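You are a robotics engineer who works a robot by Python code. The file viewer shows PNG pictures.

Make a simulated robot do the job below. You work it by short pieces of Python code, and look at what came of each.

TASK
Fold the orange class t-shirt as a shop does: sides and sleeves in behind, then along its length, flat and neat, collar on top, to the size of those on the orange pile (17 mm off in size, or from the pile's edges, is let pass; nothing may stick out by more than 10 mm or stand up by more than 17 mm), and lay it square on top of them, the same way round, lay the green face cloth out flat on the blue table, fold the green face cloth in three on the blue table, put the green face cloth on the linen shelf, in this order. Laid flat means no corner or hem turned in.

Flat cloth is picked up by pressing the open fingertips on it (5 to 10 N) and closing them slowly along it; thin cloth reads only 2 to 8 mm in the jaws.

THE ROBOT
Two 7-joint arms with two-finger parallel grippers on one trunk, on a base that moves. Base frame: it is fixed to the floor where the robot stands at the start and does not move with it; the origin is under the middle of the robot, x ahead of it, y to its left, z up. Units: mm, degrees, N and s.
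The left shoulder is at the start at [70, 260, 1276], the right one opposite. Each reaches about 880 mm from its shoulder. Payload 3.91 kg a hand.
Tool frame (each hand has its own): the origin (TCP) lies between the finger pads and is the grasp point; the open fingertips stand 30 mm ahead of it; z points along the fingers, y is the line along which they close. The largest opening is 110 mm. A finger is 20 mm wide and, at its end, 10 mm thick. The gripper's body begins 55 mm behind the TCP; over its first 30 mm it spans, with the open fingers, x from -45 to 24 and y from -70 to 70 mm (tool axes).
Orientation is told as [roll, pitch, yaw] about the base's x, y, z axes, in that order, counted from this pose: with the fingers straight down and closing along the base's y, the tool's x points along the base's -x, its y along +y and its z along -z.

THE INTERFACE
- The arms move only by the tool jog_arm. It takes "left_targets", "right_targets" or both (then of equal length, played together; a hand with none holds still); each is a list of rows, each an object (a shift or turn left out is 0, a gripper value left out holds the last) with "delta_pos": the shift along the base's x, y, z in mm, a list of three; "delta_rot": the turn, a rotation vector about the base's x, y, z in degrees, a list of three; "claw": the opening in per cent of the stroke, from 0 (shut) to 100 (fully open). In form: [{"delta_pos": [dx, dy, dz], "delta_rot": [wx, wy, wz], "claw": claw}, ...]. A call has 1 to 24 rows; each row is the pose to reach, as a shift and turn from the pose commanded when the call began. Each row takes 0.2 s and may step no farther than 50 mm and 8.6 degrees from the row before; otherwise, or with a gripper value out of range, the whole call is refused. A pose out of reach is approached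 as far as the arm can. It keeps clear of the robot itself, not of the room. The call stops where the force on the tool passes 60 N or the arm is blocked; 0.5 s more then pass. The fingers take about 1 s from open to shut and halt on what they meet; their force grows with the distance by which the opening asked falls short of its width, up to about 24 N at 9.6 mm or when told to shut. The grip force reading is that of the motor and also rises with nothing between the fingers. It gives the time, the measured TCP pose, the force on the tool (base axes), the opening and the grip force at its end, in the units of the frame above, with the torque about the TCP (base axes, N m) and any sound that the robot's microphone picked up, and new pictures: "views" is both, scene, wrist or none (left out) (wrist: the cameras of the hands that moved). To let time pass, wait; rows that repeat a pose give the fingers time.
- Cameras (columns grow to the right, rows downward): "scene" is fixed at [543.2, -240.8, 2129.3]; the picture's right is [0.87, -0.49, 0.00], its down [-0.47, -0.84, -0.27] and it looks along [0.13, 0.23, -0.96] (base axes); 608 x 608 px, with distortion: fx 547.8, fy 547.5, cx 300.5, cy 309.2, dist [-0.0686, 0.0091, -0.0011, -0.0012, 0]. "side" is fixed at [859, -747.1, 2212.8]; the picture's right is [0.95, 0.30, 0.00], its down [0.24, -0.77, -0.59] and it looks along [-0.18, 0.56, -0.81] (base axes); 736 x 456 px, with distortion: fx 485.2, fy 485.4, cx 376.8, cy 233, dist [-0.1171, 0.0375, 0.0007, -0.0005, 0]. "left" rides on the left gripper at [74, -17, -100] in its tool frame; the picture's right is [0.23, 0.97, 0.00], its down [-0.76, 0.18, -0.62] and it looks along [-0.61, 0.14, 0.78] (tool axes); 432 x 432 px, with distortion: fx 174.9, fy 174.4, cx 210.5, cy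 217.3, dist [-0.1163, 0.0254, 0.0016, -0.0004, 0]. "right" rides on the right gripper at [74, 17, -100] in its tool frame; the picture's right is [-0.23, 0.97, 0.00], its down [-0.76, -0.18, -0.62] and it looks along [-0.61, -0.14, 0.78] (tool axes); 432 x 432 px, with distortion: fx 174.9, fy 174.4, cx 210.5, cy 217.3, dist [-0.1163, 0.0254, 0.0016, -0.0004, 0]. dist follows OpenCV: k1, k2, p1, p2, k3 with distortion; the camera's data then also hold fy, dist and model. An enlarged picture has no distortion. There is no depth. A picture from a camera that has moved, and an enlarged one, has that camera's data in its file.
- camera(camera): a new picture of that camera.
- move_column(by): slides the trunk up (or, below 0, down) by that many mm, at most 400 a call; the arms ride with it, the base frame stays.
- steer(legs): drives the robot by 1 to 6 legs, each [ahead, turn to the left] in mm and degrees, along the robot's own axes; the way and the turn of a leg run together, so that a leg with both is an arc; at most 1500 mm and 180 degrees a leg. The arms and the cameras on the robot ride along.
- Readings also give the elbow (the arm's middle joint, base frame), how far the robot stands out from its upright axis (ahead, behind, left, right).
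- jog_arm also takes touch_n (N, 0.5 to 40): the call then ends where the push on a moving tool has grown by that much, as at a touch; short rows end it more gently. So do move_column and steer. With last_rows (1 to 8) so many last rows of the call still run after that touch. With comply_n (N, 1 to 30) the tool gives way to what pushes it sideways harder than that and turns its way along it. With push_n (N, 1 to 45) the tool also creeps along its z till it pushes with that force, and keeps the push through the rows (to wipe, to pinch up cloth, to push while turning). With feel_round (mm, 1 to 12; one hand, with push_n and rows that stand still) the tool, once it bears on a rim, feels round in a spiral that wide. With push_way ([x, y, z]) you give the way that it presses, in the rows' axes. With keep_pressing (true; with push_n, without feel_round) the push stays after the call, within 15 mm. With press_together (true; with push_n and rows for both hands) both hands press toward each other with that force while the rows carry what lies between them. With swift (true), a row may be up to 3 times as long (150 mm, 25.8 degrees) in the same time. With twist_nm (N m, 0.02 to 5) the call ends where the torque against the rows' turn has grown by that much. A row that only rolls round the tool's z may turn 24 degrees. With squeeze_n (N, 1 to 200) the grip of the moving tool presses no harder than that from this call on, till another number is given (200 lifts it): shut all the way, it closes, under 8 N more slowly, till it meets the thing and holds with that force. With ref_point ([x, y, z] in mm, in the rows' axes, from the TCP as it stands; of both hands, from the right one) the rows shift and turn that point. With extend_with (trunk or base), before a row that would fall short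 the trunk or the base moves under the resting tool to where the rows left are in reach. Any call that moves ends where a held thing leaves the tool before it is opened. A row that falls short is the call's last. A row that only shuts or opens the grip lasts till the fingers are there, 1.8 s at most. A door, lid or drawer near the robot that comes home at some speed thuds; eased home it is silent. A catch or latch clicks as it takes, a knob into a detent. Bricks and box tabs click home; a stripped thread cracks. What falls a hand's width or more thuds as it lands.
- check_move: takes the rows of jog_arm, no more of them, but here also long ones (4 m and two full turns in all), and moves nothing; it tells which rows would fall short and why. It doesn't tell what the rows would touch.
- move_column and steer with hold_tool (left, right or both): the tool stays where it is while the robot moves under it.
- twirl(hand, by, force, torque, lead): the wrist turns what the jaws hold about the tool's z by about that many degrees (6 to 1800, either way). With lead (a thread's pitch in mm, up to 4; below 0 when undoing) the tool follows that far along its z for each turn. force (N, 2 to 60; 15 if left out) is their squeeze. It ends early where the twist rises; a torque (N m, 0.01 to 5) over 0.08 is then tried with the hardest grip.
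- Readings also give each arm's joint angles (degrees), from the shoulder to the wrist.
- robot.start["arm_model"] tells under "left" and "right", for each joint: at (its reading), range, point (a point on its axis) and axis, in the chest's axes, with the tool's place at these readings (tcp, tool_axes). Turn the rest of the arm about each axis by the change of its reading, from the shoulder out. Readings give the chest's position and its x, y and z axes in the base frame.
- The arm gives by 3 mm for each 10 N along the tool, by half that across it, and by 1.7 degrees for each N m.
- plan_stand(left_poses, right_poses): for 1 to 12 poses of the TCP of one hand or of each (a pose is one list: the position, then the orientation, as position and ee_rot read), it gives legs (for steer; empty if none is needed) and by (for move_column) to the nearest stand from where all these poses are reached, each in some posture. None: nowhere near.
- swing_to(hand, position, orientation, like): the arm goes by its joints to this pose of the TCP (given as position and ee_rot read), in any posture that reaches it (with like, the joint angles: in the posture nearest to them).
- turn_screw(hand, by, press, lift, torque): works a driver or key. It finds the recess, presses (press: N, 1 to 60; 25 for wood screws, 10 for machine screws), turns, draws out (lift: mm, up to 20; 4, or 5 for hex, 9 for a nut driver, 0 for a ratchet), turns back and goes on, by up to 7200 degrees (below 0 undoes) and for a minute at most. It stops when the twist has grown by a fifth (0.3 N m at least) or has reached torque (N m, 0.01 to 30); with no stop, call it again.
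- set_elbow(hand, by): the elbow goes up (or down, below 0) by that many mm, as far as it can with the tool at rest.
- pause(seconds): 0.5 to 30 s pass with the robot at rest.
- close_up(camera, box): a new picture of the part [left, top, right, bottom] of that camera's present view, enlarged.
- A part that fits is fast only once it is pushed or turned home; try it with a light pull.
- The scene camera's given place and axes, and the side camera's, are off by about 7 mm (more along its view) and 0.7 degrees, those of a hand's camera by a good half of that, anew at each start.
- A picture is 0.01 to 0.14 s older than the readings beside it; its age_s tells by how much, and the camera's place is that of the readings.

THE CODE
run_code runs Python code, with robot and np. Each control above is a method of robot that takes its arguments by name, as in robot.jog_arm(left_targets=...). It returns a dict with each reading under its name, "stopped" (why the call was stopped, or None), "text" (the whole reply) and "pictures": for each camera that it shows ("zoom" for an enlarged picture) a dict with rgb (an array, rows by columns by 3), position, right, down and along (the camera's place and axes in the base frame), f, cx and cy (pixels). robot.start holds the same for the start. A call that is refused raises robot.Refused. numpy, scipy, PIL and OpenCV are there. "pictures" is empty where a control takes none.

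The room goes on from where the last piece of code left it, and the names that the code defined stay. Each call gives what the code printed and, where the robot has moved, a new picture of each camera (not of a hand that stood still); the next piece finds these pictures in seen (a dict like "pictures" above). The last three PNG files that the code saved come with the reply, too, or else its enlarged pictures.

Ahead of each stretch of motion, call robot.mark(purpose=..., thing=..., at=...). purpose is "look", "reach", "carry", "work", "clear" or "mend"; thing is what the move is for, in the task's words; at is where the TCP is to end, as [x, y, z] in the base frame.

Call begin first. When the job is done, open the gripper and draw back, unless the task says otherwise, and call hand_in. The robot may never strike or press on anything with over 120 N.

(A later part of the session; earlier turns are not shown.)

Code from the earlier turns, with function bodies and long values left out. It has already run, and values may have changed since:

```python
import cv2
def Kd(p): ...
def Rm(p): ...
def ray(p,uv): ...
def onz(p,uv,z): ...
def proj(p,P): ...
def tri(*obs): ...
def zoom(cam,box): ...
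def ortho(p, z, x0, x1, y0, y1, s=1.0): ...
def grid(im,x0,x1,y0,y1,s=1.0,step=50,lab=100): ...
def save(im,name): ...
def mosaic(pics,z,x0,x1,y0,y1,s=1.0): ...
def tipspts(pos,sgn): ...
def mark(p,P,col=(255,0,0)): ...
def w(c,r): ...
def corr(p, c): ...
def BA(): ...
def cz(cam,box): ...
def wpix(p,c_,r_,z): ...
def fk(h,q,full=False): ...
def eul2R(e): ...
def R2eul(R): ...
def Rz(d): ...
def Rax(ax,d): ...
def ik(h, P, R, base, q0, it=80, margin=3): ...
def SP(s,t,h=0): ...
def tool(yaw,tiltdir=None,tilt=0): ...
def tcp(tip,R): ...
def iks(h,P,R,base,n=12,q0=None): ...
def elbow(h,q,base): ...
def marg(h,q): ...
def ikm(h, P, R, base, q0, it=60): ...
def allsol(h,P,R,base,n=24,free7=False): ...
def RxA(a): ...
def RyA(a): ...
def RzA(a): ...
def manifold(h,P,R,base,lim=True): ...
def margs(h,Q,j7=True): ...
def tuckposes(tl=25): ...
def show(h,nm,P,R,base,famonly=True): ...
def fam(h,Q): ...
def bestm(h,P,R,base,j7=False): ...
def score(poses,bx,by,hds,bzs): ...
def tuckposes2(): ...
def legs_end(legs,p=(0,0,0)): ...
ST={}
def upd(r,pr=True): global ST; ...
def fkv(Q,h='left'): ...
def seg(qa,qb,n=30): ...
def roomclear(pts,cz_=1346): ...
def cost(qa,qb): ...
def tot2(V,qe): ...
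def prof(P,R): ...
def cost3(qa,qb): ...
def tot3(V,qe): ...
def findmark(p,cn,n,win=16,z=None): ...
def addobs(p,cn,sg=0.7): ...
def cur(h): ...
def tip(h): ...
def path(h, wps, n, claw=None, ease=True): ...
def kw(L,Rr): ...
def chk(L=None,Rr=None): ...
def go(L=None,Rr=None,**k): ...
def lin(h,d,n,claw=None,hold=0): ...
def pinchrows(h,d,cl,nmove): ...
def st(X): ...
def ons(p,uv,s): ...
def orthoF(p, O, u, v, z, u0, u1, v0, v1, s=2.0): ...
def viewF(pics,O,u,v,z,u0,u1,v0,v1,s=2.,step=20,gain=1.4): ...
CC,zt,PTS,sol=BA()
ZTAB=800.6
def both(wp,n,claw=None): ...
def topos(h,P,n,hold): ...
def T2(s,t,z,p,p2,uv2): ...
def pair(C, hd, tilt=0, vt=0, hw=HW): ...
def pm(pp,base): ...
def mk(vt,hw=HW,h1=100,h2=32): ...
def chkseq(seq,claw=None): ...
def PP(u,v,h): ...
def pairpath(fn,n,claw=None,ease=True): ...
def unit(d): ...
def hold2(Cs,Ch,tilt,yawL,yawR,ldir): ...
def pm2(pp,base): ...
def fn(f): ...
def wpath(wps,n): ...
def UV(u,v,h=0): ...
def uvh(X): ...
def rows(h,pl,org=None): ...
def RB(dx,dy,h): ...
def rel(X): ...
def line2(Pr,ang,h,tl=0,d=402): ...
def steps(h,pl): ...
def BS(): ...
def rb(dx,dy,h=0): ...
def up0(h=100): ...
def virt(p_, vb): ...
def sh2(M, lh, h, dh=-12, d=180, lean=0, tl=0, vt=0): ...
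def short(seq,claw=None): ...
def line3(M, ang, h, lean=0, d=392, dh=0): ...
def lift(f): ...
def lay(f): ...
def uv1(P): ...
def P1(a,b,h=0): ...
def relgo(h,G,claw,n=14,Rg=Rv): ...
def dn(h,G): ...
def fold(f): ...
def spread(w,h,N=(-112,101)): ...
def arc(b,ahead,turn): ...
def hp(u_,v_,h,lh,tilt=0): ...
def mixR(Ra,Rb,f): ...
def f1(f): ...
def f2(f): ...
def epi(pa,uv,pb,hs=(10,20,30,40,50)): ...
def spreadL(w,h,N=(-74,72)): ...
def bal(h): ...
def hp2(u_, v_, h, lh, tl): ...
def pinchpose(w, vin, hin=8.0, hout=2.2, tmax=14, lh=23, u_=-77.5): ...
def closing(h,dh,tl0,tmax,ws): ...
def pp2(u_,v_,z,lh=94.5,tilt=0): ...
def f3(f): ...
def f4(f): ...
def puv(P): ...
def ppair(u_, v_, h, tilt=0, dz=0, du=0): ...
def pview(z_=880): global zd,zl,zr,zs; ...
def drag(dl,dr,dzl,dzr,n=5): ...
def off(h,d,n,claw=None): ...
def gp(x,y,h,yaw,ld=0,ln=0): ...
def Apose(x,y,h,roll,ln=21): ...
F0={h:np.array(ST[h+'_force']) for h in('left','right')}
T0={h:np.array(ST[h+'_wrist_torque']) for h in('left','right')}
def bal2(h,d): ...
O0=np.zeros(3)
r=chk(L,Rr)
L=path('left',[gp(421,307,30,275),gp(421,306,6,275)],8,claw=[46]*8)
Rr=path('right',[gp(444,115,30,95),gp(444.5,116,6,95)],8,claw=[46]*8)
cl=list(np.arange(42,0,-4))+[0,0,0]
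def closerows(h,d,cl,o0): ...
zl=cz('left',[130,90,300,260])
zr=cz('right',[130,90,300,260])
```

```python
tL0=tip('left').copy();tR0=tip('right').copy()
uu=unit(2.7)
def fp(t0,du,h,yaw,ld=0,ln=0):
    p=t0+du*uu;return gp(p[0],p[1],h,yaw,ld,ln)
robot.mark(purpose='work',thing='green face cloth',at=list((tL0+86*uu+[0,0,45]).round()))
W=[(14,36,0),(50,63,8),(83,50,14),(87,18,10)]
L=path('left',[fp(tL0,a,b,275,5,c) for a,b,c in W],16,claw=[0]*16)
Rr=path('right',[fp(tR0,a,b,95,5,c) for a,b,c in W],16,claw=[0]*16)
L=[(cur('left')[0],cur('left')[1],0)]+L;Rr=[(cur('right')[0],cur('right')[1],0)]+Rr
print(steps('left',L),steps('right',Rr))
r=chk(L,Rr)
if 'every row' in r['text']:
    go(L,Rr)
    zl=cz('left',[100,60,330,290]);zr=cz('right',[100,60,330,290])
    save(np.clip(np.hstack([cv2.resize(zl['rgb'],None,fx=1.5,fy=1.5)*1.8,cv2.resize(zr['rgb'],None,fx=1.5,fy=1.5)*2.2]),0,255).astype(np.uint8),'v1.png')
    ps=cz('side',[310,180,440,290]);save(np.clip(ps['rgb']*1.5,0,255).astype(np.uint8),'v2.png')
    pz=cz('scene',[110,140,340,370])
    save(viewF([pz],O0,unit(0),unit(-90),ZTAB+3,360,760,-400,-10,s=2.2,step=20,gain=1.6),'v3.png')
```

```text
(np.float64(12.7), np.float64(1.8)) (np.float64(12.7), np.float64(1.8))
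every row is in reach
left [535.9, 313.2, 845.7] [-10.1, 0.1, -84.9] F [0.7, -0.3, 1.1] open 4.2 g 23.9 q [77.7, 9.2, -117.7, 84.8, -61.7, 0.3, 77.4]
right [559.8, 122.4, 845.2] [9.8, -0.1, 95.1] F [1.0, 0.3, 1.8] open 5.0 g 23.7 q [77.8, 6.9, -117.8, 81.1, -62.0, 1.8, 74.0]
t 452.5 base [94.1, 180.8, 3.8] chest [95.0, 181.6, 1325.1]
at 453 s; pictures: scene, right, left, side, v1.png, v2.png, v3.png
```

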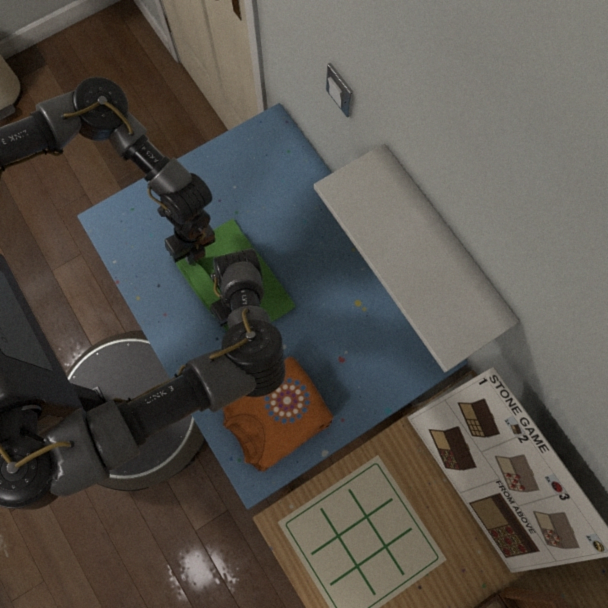

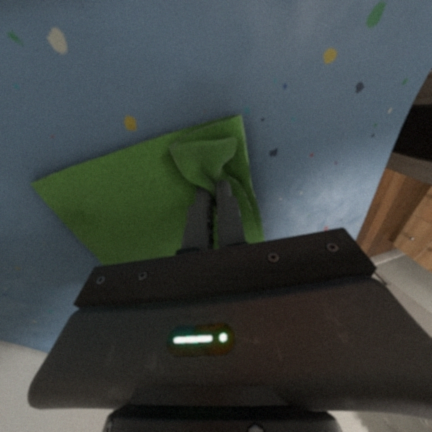

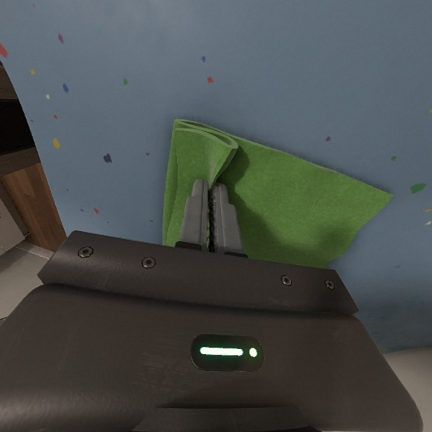

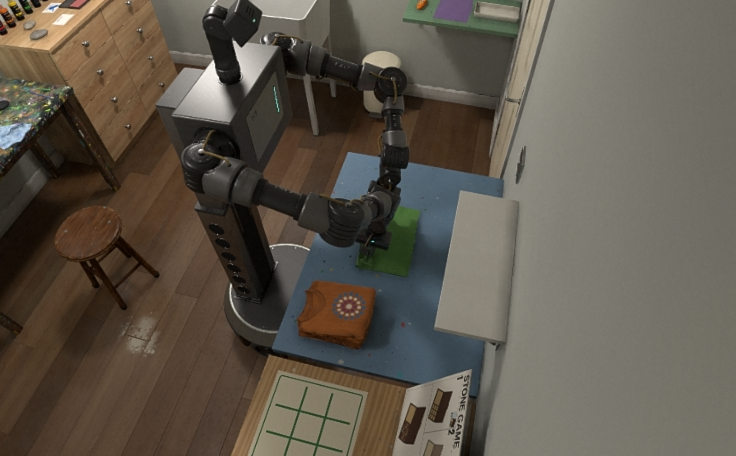

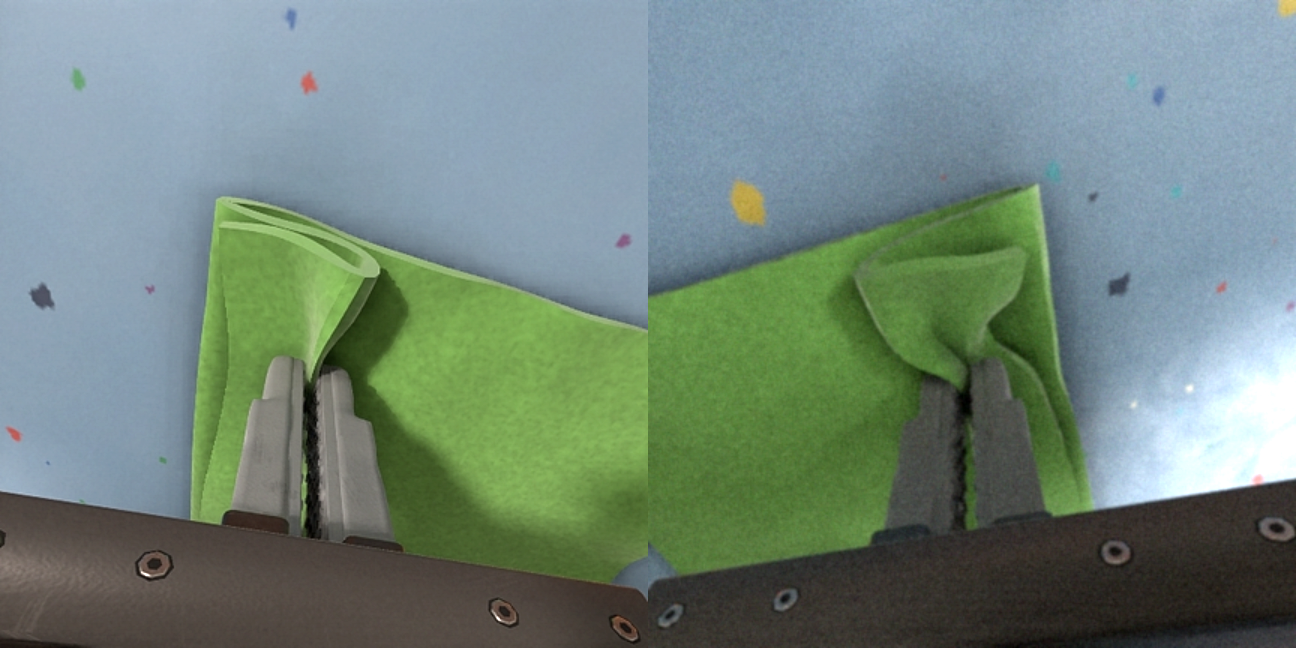

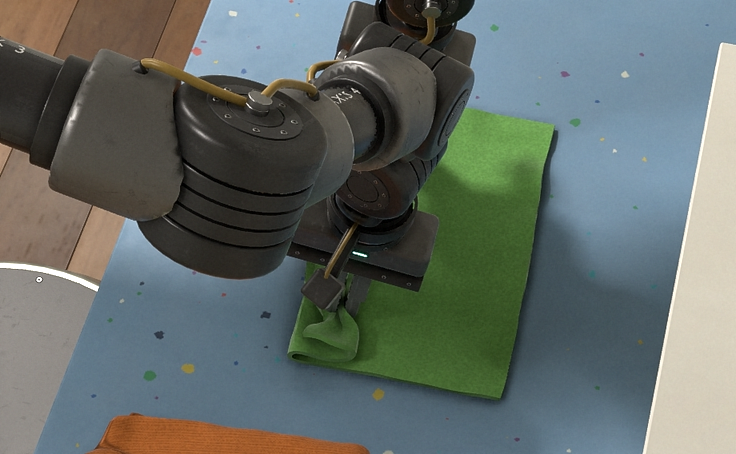

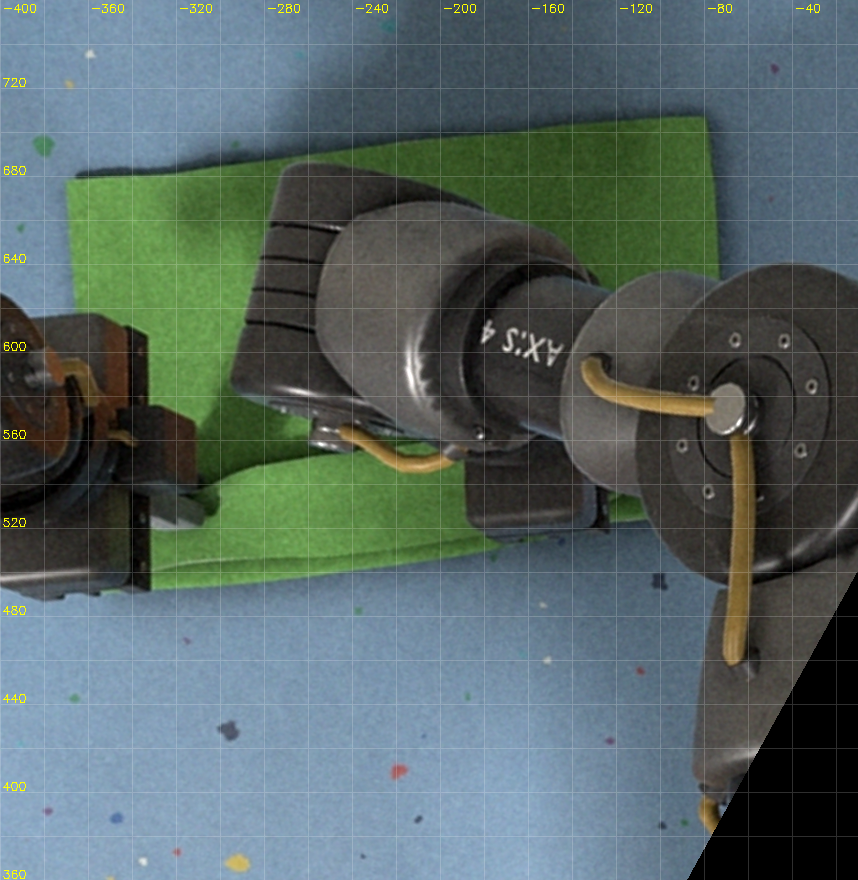

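```python
robot.mark(purpose='work',thing='green face cloth',at=list((tL0+63*uu+[0,0,48]).round()))
W=[(76,30,5),(63,21,0)]
L=path('left',[fp(tL0,a,b,275,5,c) for a,b,c in W],6,claw=[0]*6)
Rr=path('right',[fp(tR0,a,b,95,5,c) for a,b,c in W],6,claw=[0]*6)
for c in (15,30,44,44):
    L.append((L[-1][0],L[-1][1],c));Rr.append((Rr[-1][0],Rr[-1][1],c))
go(L,Rr)
def look2(box=[100,60,330,290]):
    global zl,zr,pz,ps
    zl=cz('left',box);zr=cz('right',box)
    save(np.clip(np.hstack([cv2.resize(zl['rgb'],None,fx=1.5,fy=1.5)*1.8,cv2.resize(zr['rgb'],None,fx=1.5,fy=1.5)*2.2]),0,255).astype(np.uint8),'v1.png')
    ps=cz('side',[310,180,440,290]);save(np.clip(ps['rgb']*1.5,0,255).astype(np.uint8),'v2.png')
    pz=cz('scene',[110,140,340,370])
    save(viewF([pz],O0,unit(0),unit(-90),ZTAB+7,420,740,-400,-10,s=2.2,step=20,gain=1.6),'v3.png')
look2()
print(tip('left'),tip('right'))
```

```text
left [505.4, 310.3, 851.6] [-0.2, 0.0, -84.9] F [1.0, -0.2, 0.9] open 48.2 g 0.0 q [77.5, 11.1, -117.9, 99.7, -61.9, -16.8, 88.6]
right [527.8, 121.2, 850.9] [-0.2, 0.1, 95.0] F [0.5, 0.0, 0.0] open 47.9 g 0.1 q [77.6, 9.4, -117.7, 97.0, -61.8, -15.8, 85.6]
t 455.2 base [94.1, 180.8, 3.8] chest [95.1, 181.7, 1325.0]
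[505.3 310.3 821.6] [527.9 121.2 820.9]
at 455 s; pictures: scene, right, left, side, v1.png, v2.png, v3.png
```

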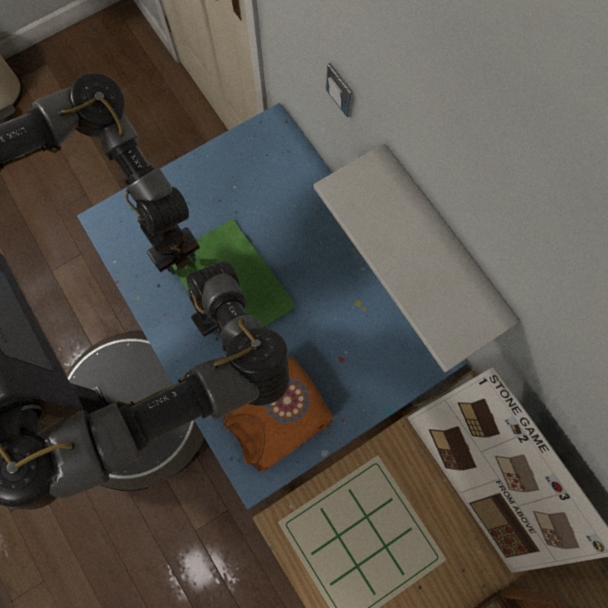

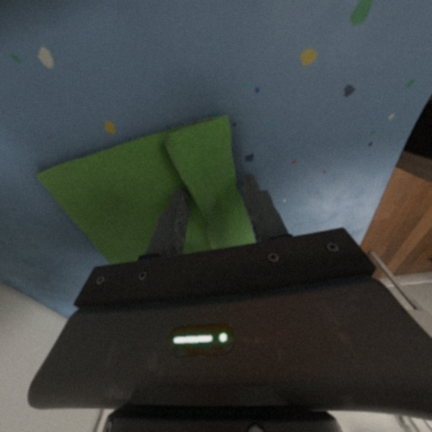

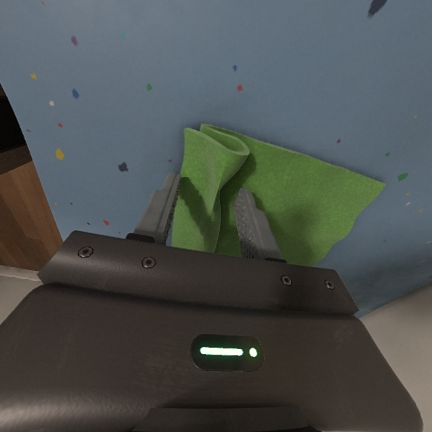

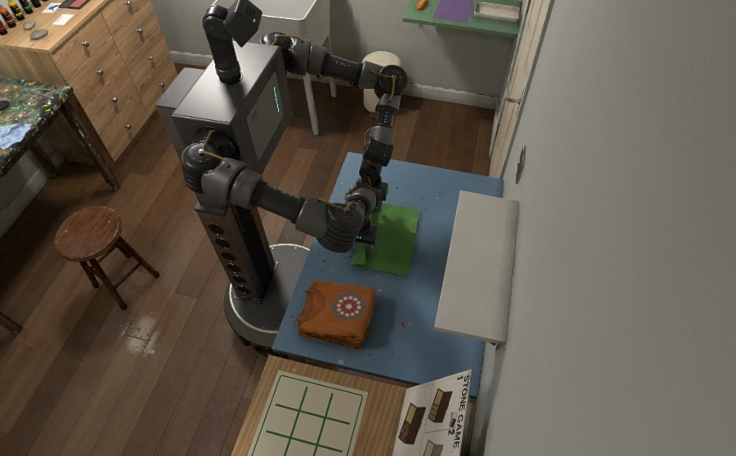

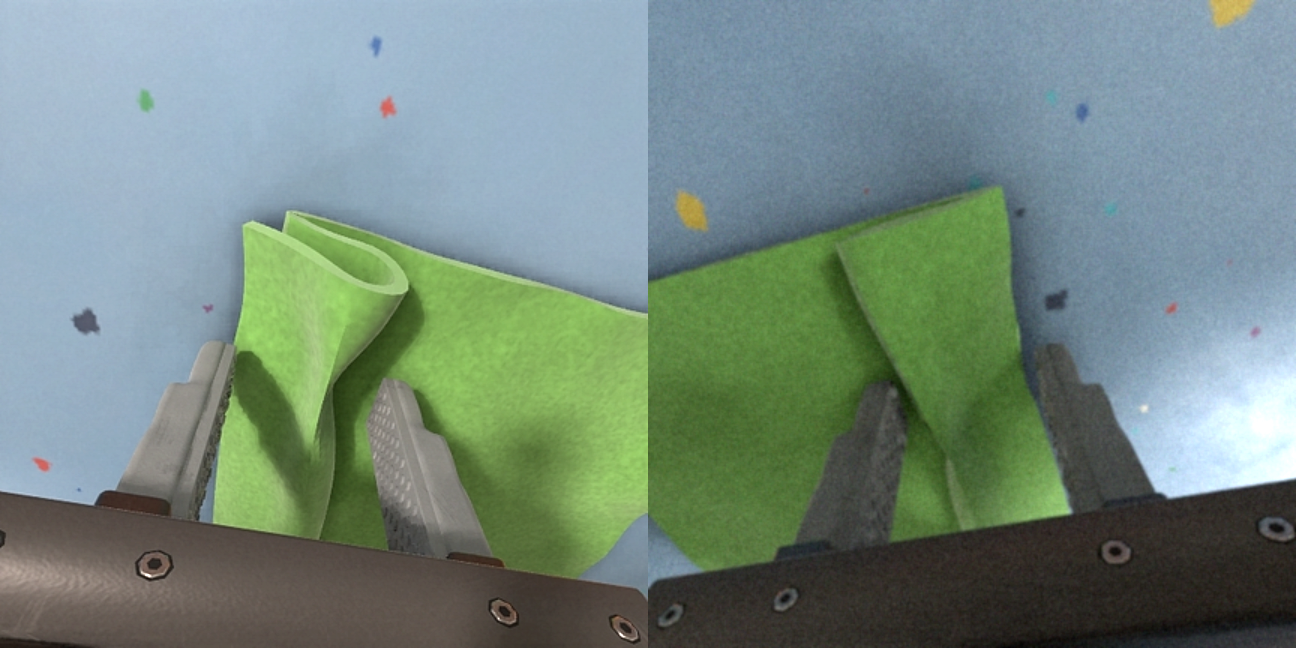

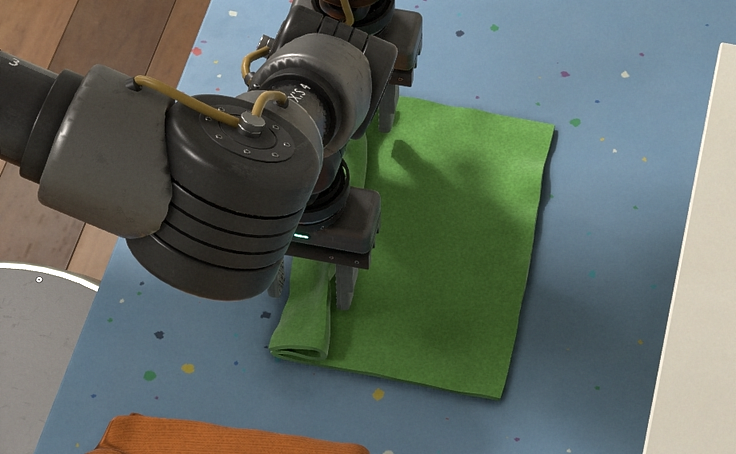

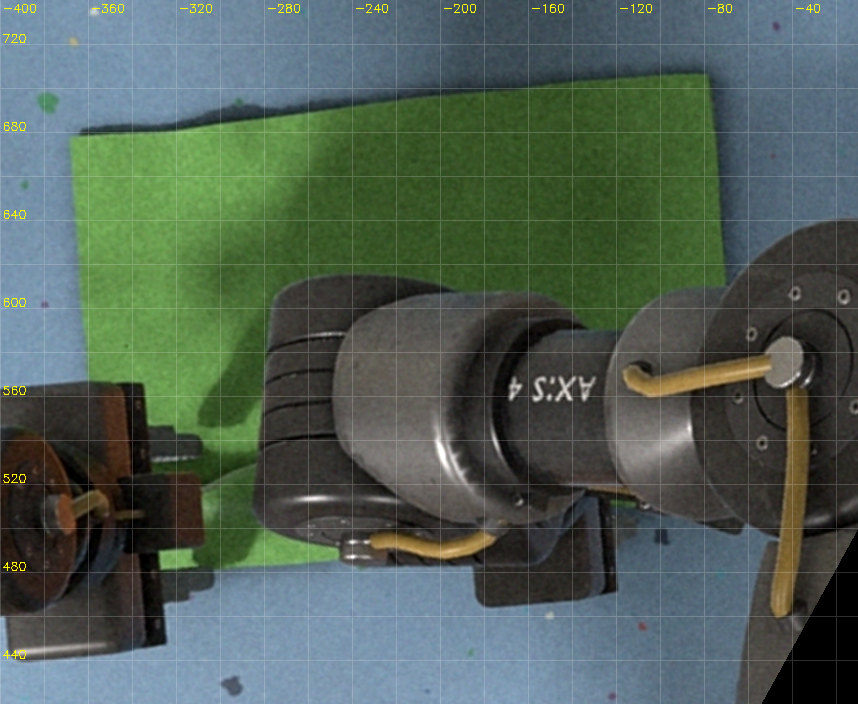

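```python
ps2=cz('side',[345,235,385,275]);save(np.clip(ps2['rgb']*1.9,0,255).astype(np.uint8),'v2.png')
zr2=cz('right',[150,100,270,220]);zl2=cz('left',[160,110,280,230])
save(np.clip(np.hstack([cv2.resize(zl2['rgb'],None,fx=1.5,fy=1.5)*1.8,cv2.resize(zr2['rgb'],None,fx=1.5,fy=1.5)*2.4]),0,255).astype(np.uint8),'v1.png')
print(tri((ps,(271,347)),(zr,((1000-648)/1.5,187/1.5))))
print('fold L',[onz(zl,(287/1.5,212/1.5),ZTAB+h).round(1) for h in(4,7)],'B',[onz(zl,(245/1.5,223/1.5),ZTAB+h).round(1) for h in(7,12,17)],'U',[onz(zl,(407/1.5,287/1.5),ZTAB+h).round(1) for h in(10,17,24)])
print('side hem',onz(zl,(640/1.5,312/1.5),ZTAB+3),onz(zl,(450/1.5,258/1.5),ZTAB+3))
```

```text
(array([512.3,  66.1, 811.2]), [1.1, 1.1])
fold L [array([486.2, 355.1, 804.6]), array([486.2, 355.7, 807.6])] B [array([475.1, 348.9, 807.6]), array([475.4, 350. , 812.6]), array([475.7, 351.1, 817.6])] U [array([528.6, 348. , 810.6]), array([526.4, 349.7, 817.6]), array([524.2, 351.4, 824.6])]
side hem [611.7 364.6 803.6] [539.8 359.1 803.6]
at 455 s; pictures: v2.png, v1.png
```

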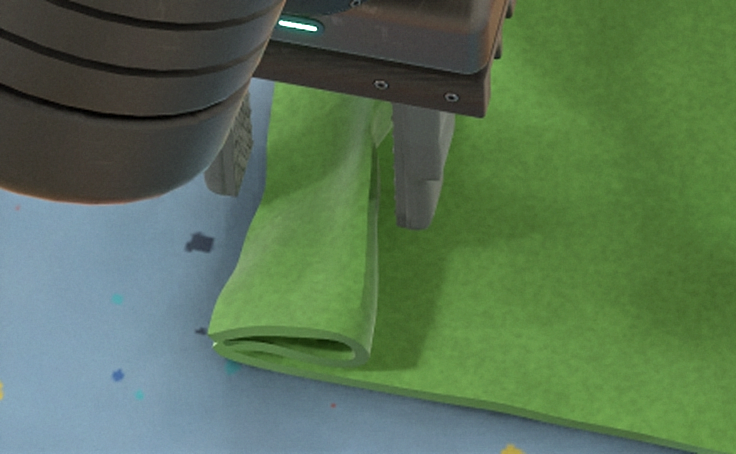

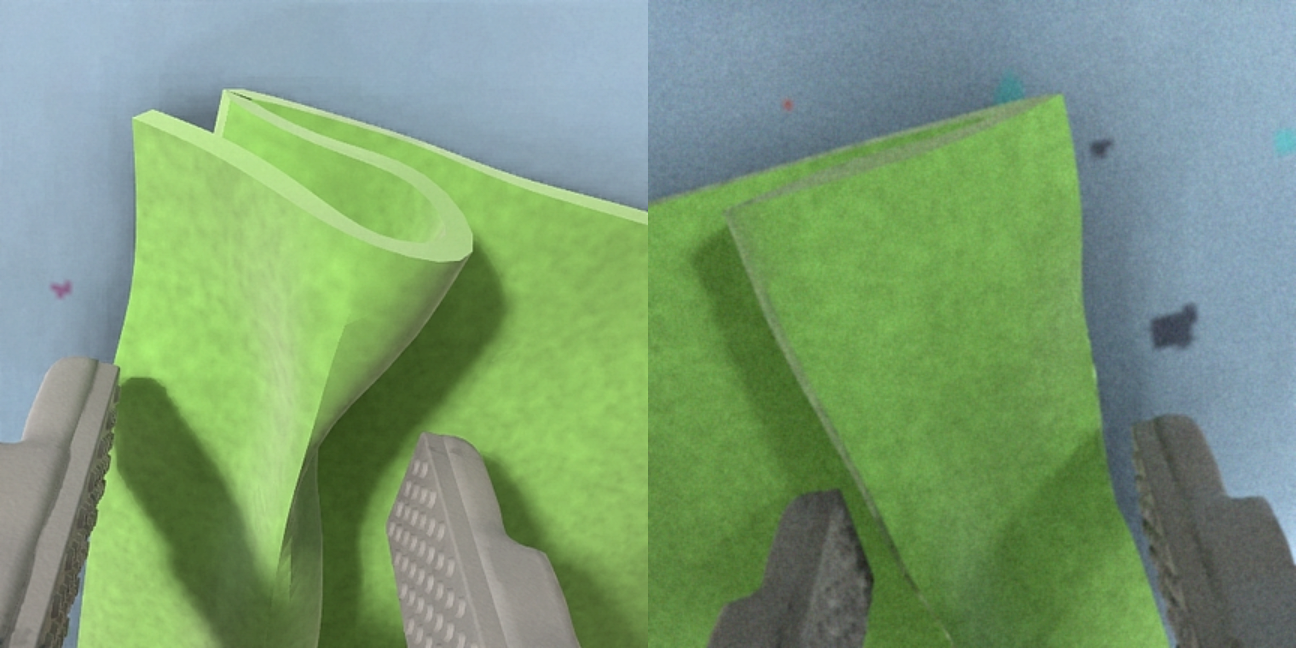

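```python
robot.mark(purpose='work',thing='green face cloth',at=list((tL0+120*uu+[0,0,35]).round()))
W=[(59,14,0),(61,8,0),(80,8,0),(120,9,0)]
L=path('left',[fp(tL0,a,b,275,5,c) for a,b,c in W],12,claw=[44]*12)
Rr=path('right',[fp(tR0,a,b,95,5,c) for a,b,c in W],12,claw=[44]*12)
go(L,Rr)
look2()
print(tip('left'),tip('right'))
```

```text
left [561.9, 313.3, 839.3] [-0.3, 0.0, -85.0] F [0.4, -0.1, 0.4] open 48.2 g 0.3 q [77.7, 9.3, -118.6, 86.2, -58.7, -9.9, 78.3]
right [586.2, 123.6, 839.8] [0.3, -0.2, 94.9] F [0.2, 0.0, 0.2] open 47.9 g 0.6 q [77.8, 7.7, -118.6, 82.8, -58.6, -8.1, 74.8]
t 457.9 base [94.1, 180.8, 3.8] chest [95.3, 181.8, 1325.0]
[561.7 313.3 809.3] [586.  123.7 809.8]
at 458 s; pictures: scene, right, left, side, v1.png, v2.png, v3.png
```

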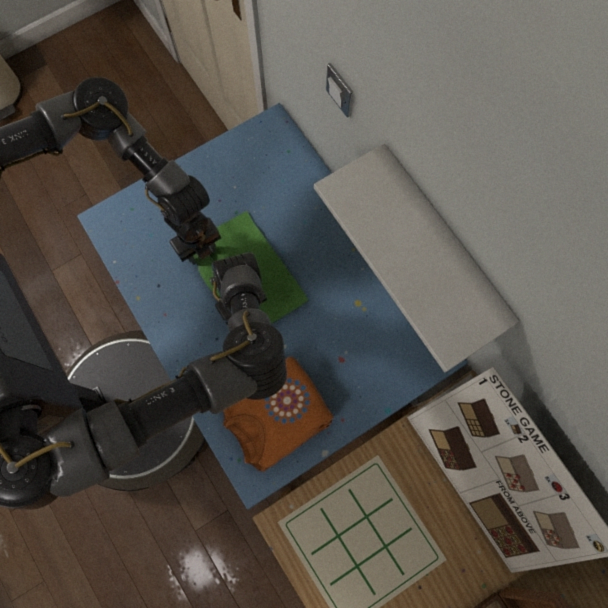

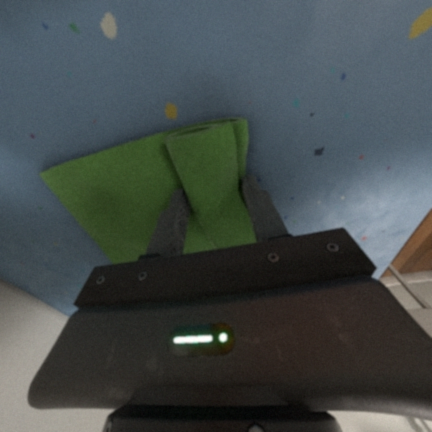

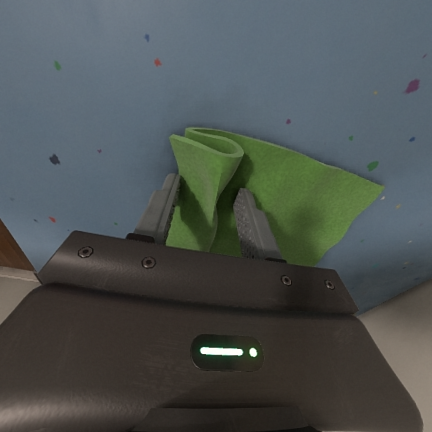

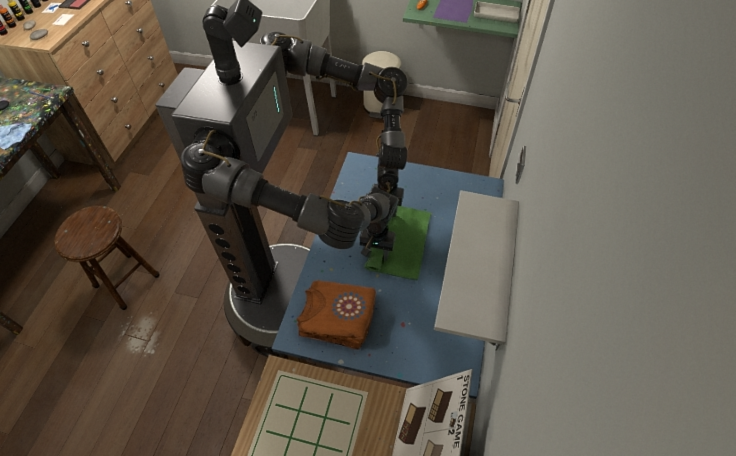

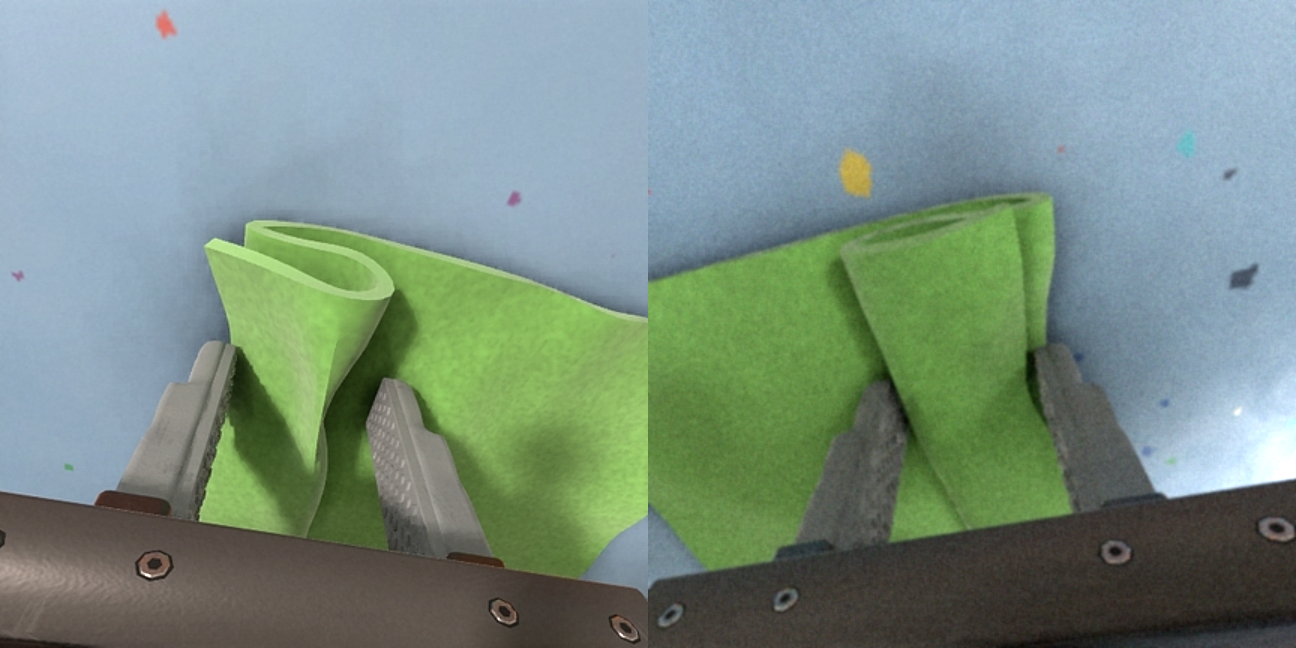

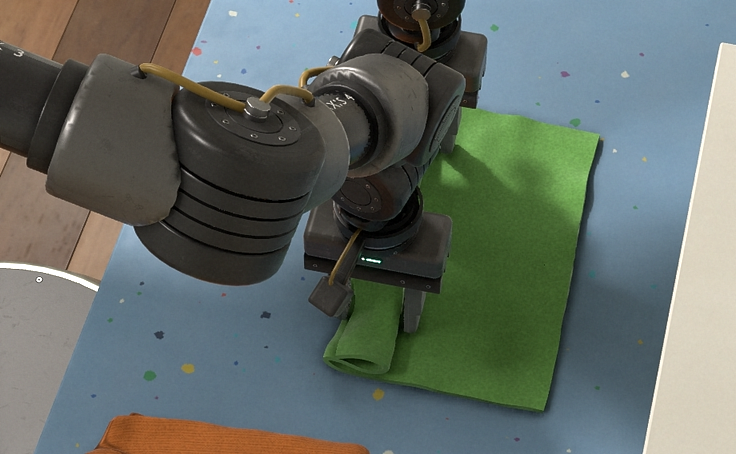

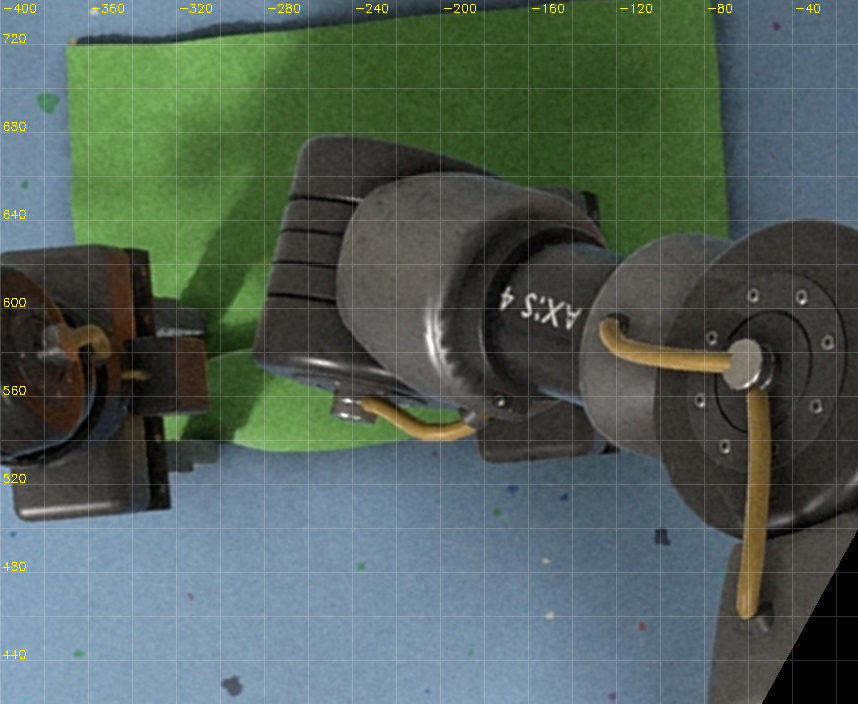

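```python
ps2=cz('side',[358,243,398,277]);save(np.clip(ps2['rgb']*1.9,0,255).astype(np.uint8),'v2.png')
zr2=cz('right',[160,105,270,215]);zl2=cz('left',[160,115,260,215])
save(np.clip(np.hstack([cv2.resize(zl2['rgb'],None,fx=1.5,fy=1.5)*1.8,cv2.resize(zr2['rgb'],None,fx=1.5,fy=1.5)*2.4]),0,255).astype(np.uint8),'v1.png')
def profile(p,y0,slope,x0,x1,s=8,gain=1.9,z0=-6,z1=34):
    xs=np.arange(x0,x1,1/s);zs=np.arange(z1,z0,-1/s);X,Z=np.meshgrid(xs,zs)
    uv=proj(p,np.stack([X.ravel(),y0+slope*(X.ravel()-x0),ZTAB+Z.ravel()],1)).astype(np.float32)
    im=cv2.remap(p['rgb'],uv[:,0].reshape(X.shape),uv[:,1].reshape(X.shape),cv2.INTER_CUBIC)
    im=np.clip(im*float(gain),0,255).astype(np.uint8)
    for z in range(0,z1,5):
        r_=int((z1-z)*s);cv2.line(im,(0,r_),(25,r_),(255,255,0),1);cv2.putText(im,str(z),(27,r_+4),0,0.4,(255,255,0),1)
    for x in range(int(np.ceil(x0/10)*10),int(x1),10):cv2.putText(im,str(x),(int((x-x0)*s)-10,12),0,0.4,(255,255,0),1)
    return im
print(onz(zl,(500/1.5,272/1.5),ZTAB+3),onz(zl,(400/1.5,240/1.5),ZTAB+3),onz(ps,(450,395),ZTAB+0.5),onz(ps,(400,388),ZTAB+0.5))
yl=onz(zl,(400/1.5,240/1.5),ZTAB+3)[1];yr=onz(ps,(400,388),ZTAB+0.5)[1]
save(np.vstack([profile(zl2,yl-3,0.03,510,620),profile(ps2,yr-3,0.03,535,645)]),'v3.png')
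```

```text
[607.9 365.4 803.6] [575.4 363.9 803.6] [666.2  72.9 801.1] [625.1  66.9 801.1]
at 458 s; pictures: v2.png, v1.png, v3.png
```

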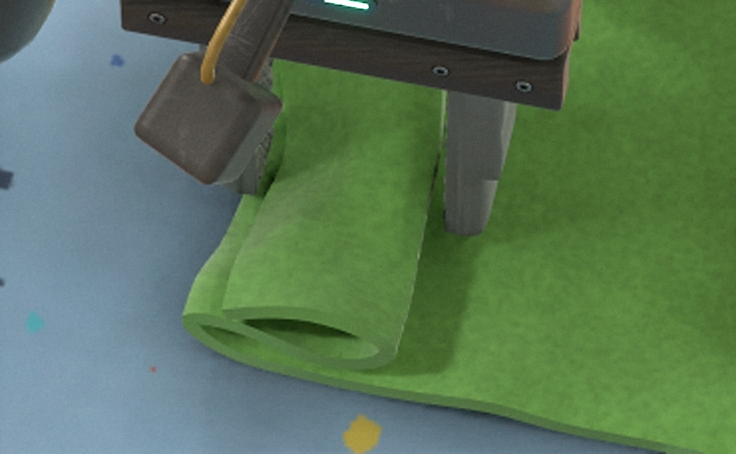

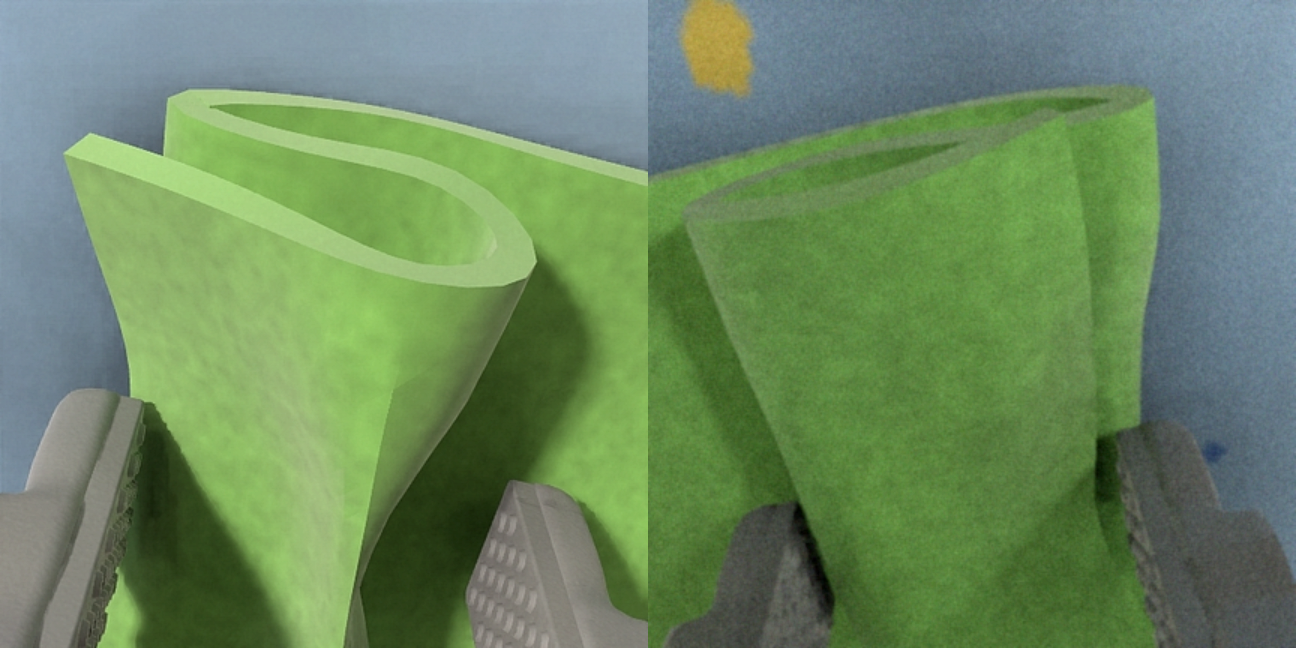

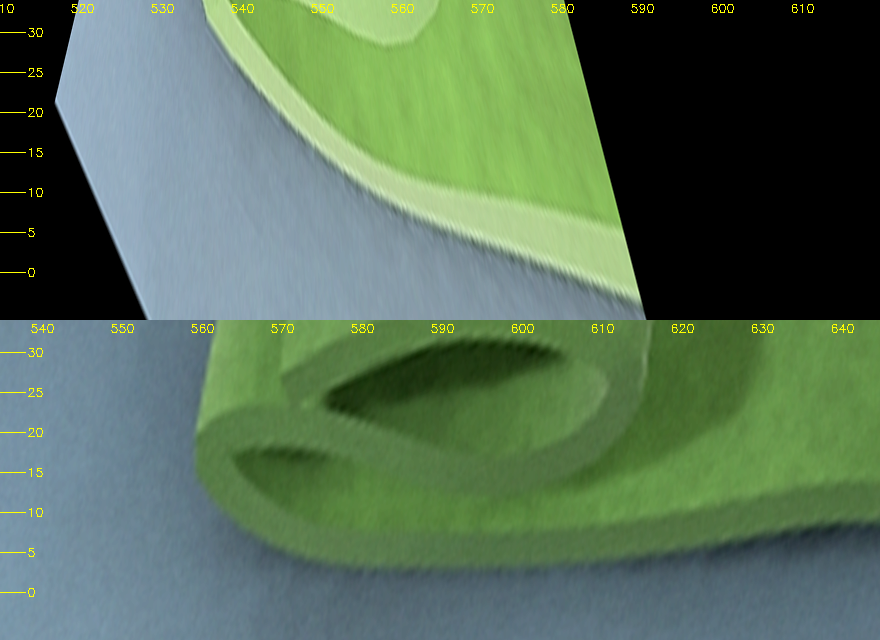

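```python
robot.mark(purpose='mend',thing='green face cloth',at=list((tL0+155*uu+[0,0,41]).round()))
W=[(121,14,0),(126,16.5,0),(140,15.5,0),(155,13,0)]
L=path('left',[fp(tL0,a,b,275,5,c) for a,b,c in W],9,claw=[44]*9)
Rr=path('right',[fp(tR0,a,b-1,95,5,c) for a,b,c in W],9,claw=[44]*9)
go(L,Rr)
look2()
save(viewF([pz],O0,unit(0),unit(-90),ZTAB+7,480,800,-400,-10,s=2.2,step=20,gain=1.6),'v3.png')
print(tip('left'),tip('right'))
```

```text
left [597.5, 314.9, 844.0] [0.4, 0.1, -85.0] F [-0.2, -0.1, 1.0] open 48.2 g 0.1 q [78.4, 7.7, -118.3, 78.6, -58.6, -6.1, 73.4]
right [620.6, 125.8, 842.6] [-0.1, 0.1, 94.9] F [0.2, -0.3, 0.2] open 47.9 g 0.0 q [78.3, 5.9, -118.6, 74.7, -58.5, -4.0, 69.7]
t 460.1 base [94.1, 180.8, 3.8] chest [95.0, 181.7, 1325.0]
[597.7 315.  814. ] [620.7 125.8 812.6]
at 460 s; pictures: scene, right, left, side, v1.png, v2.png, v3.png
```

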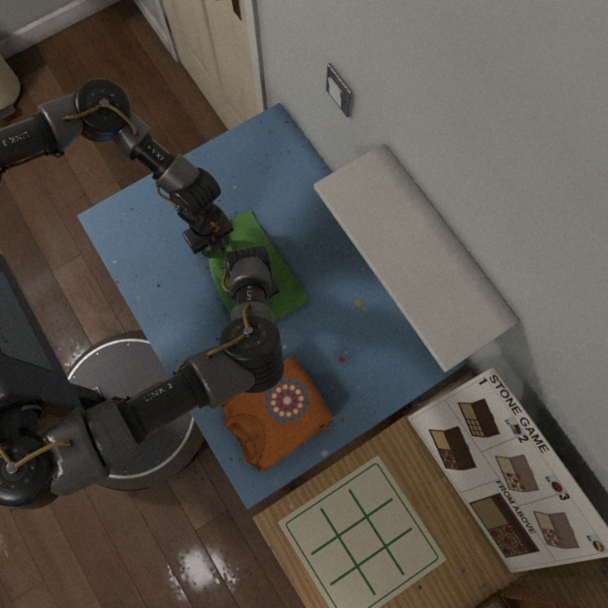

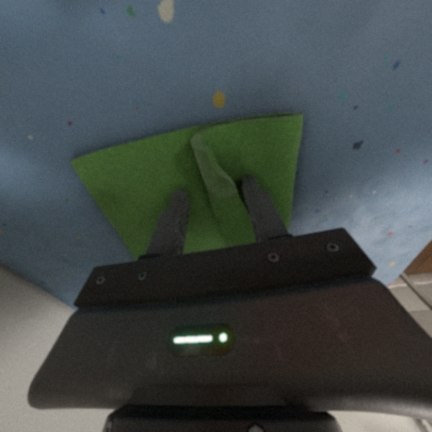

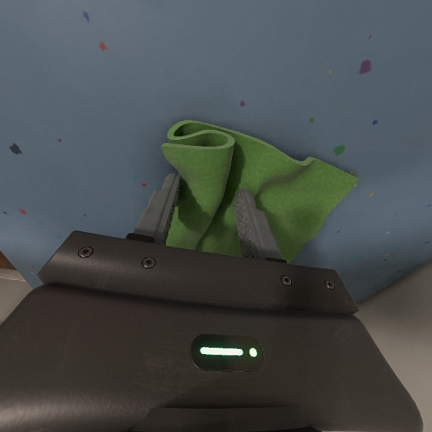

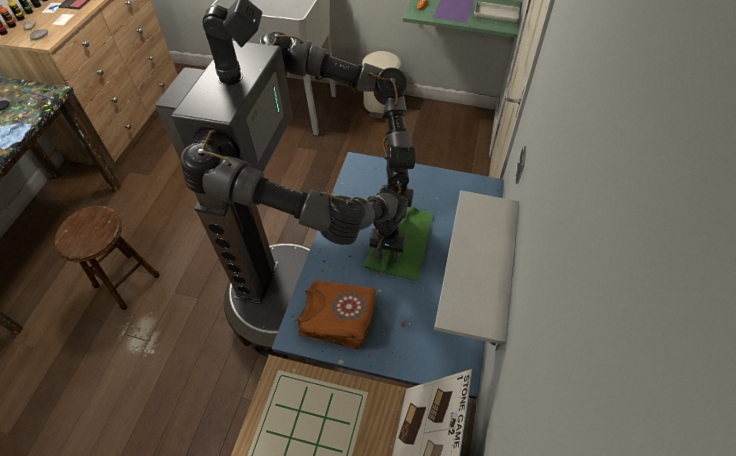

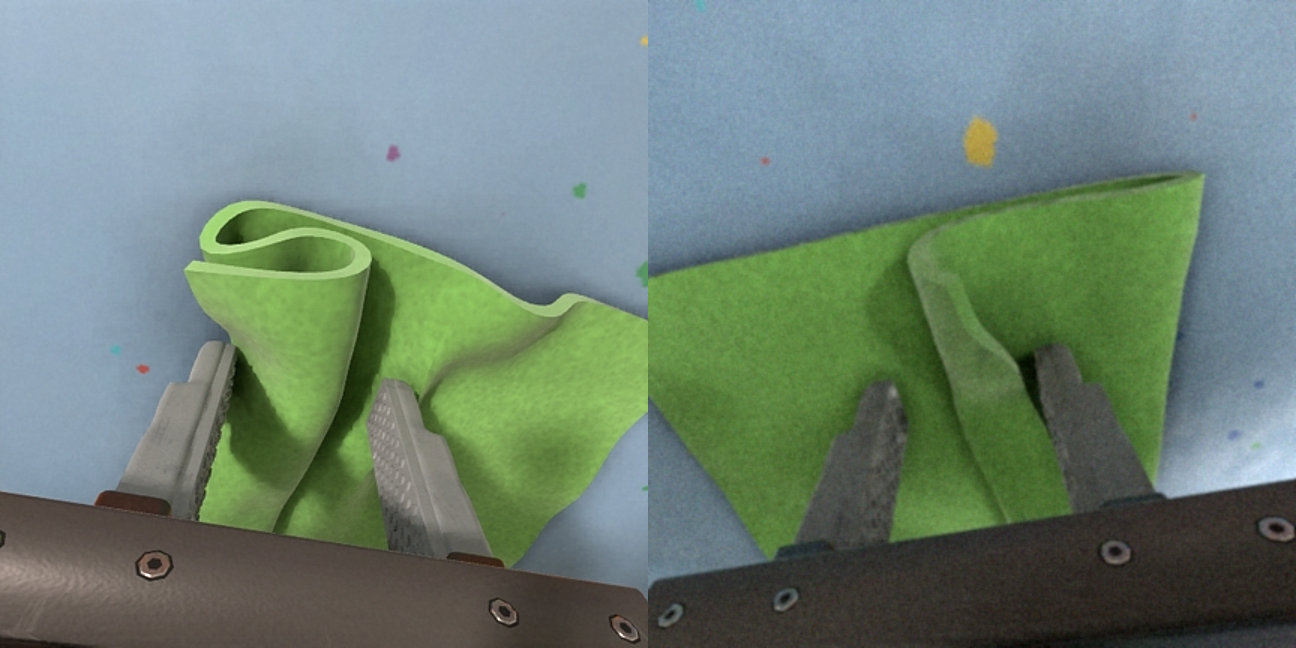

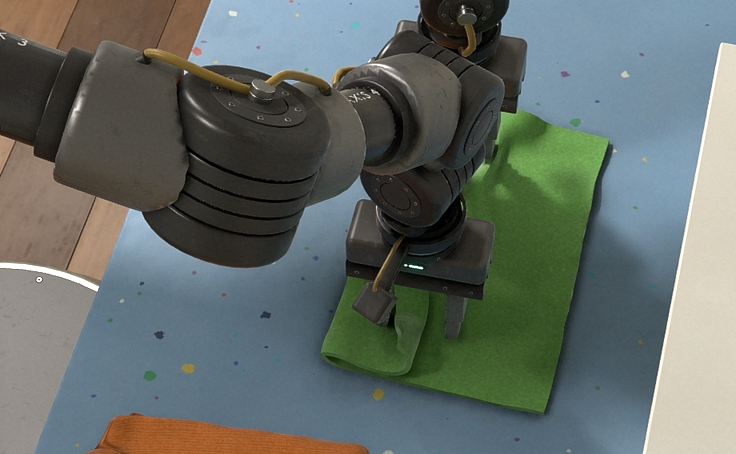

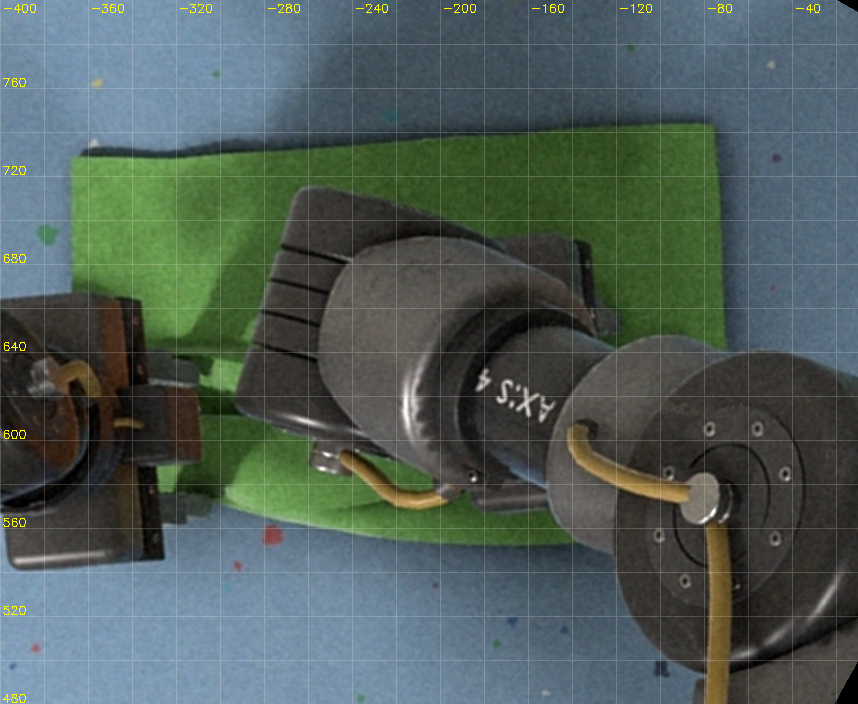

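```python
robot.mark(purpose='mend',thing='green face cloth',at=list((tR0+205*uu+[0,0,38]).round()))
L=path('left',[fp(tL0,146,14,275),fp(tL0,138,28,275)],9,claw=[44]*9)
Rr=path('right',[fp(tR0,180,11,95),fp(tR0,207,10,95)],9,claw=[44]*9)
go(L,Rr)
look2()
save(viewF([pz],O0,unit(0),unit(-90),ZTAB+7,480,800,-400,-10,s=2.2,step=20,gain=1.6),'v3.png')
print(tip('left'),tip('right'))
```

```text
left [580.3, 314.2, 858.0] [0.2, -0.3, -84.9] F [0.5, -0.1, 0.4] open 48.2 g 0.2 q [79.4, 9.6, -116.9, 84.9, -60.3, -8.1, 76.9]
right [673.0, 127.7, 841.0] [-0.1, 0.1, 94.9] F [0.0, 0.0, -0.1] open 47.9 g 0.4 q [77.7, 1.3, -120.1, 58.0, -57.8, 4.5, 60.3]
t 462.2 base [94.1, 180.8, 3.8] chest [95.1, 181.9, 1325.0]
[580.4 314.1 828. ] [673.1 127.7 811. ]
at 462 s; pictures: scene, right, left, side, v1.png, v2.png, v3.png
```

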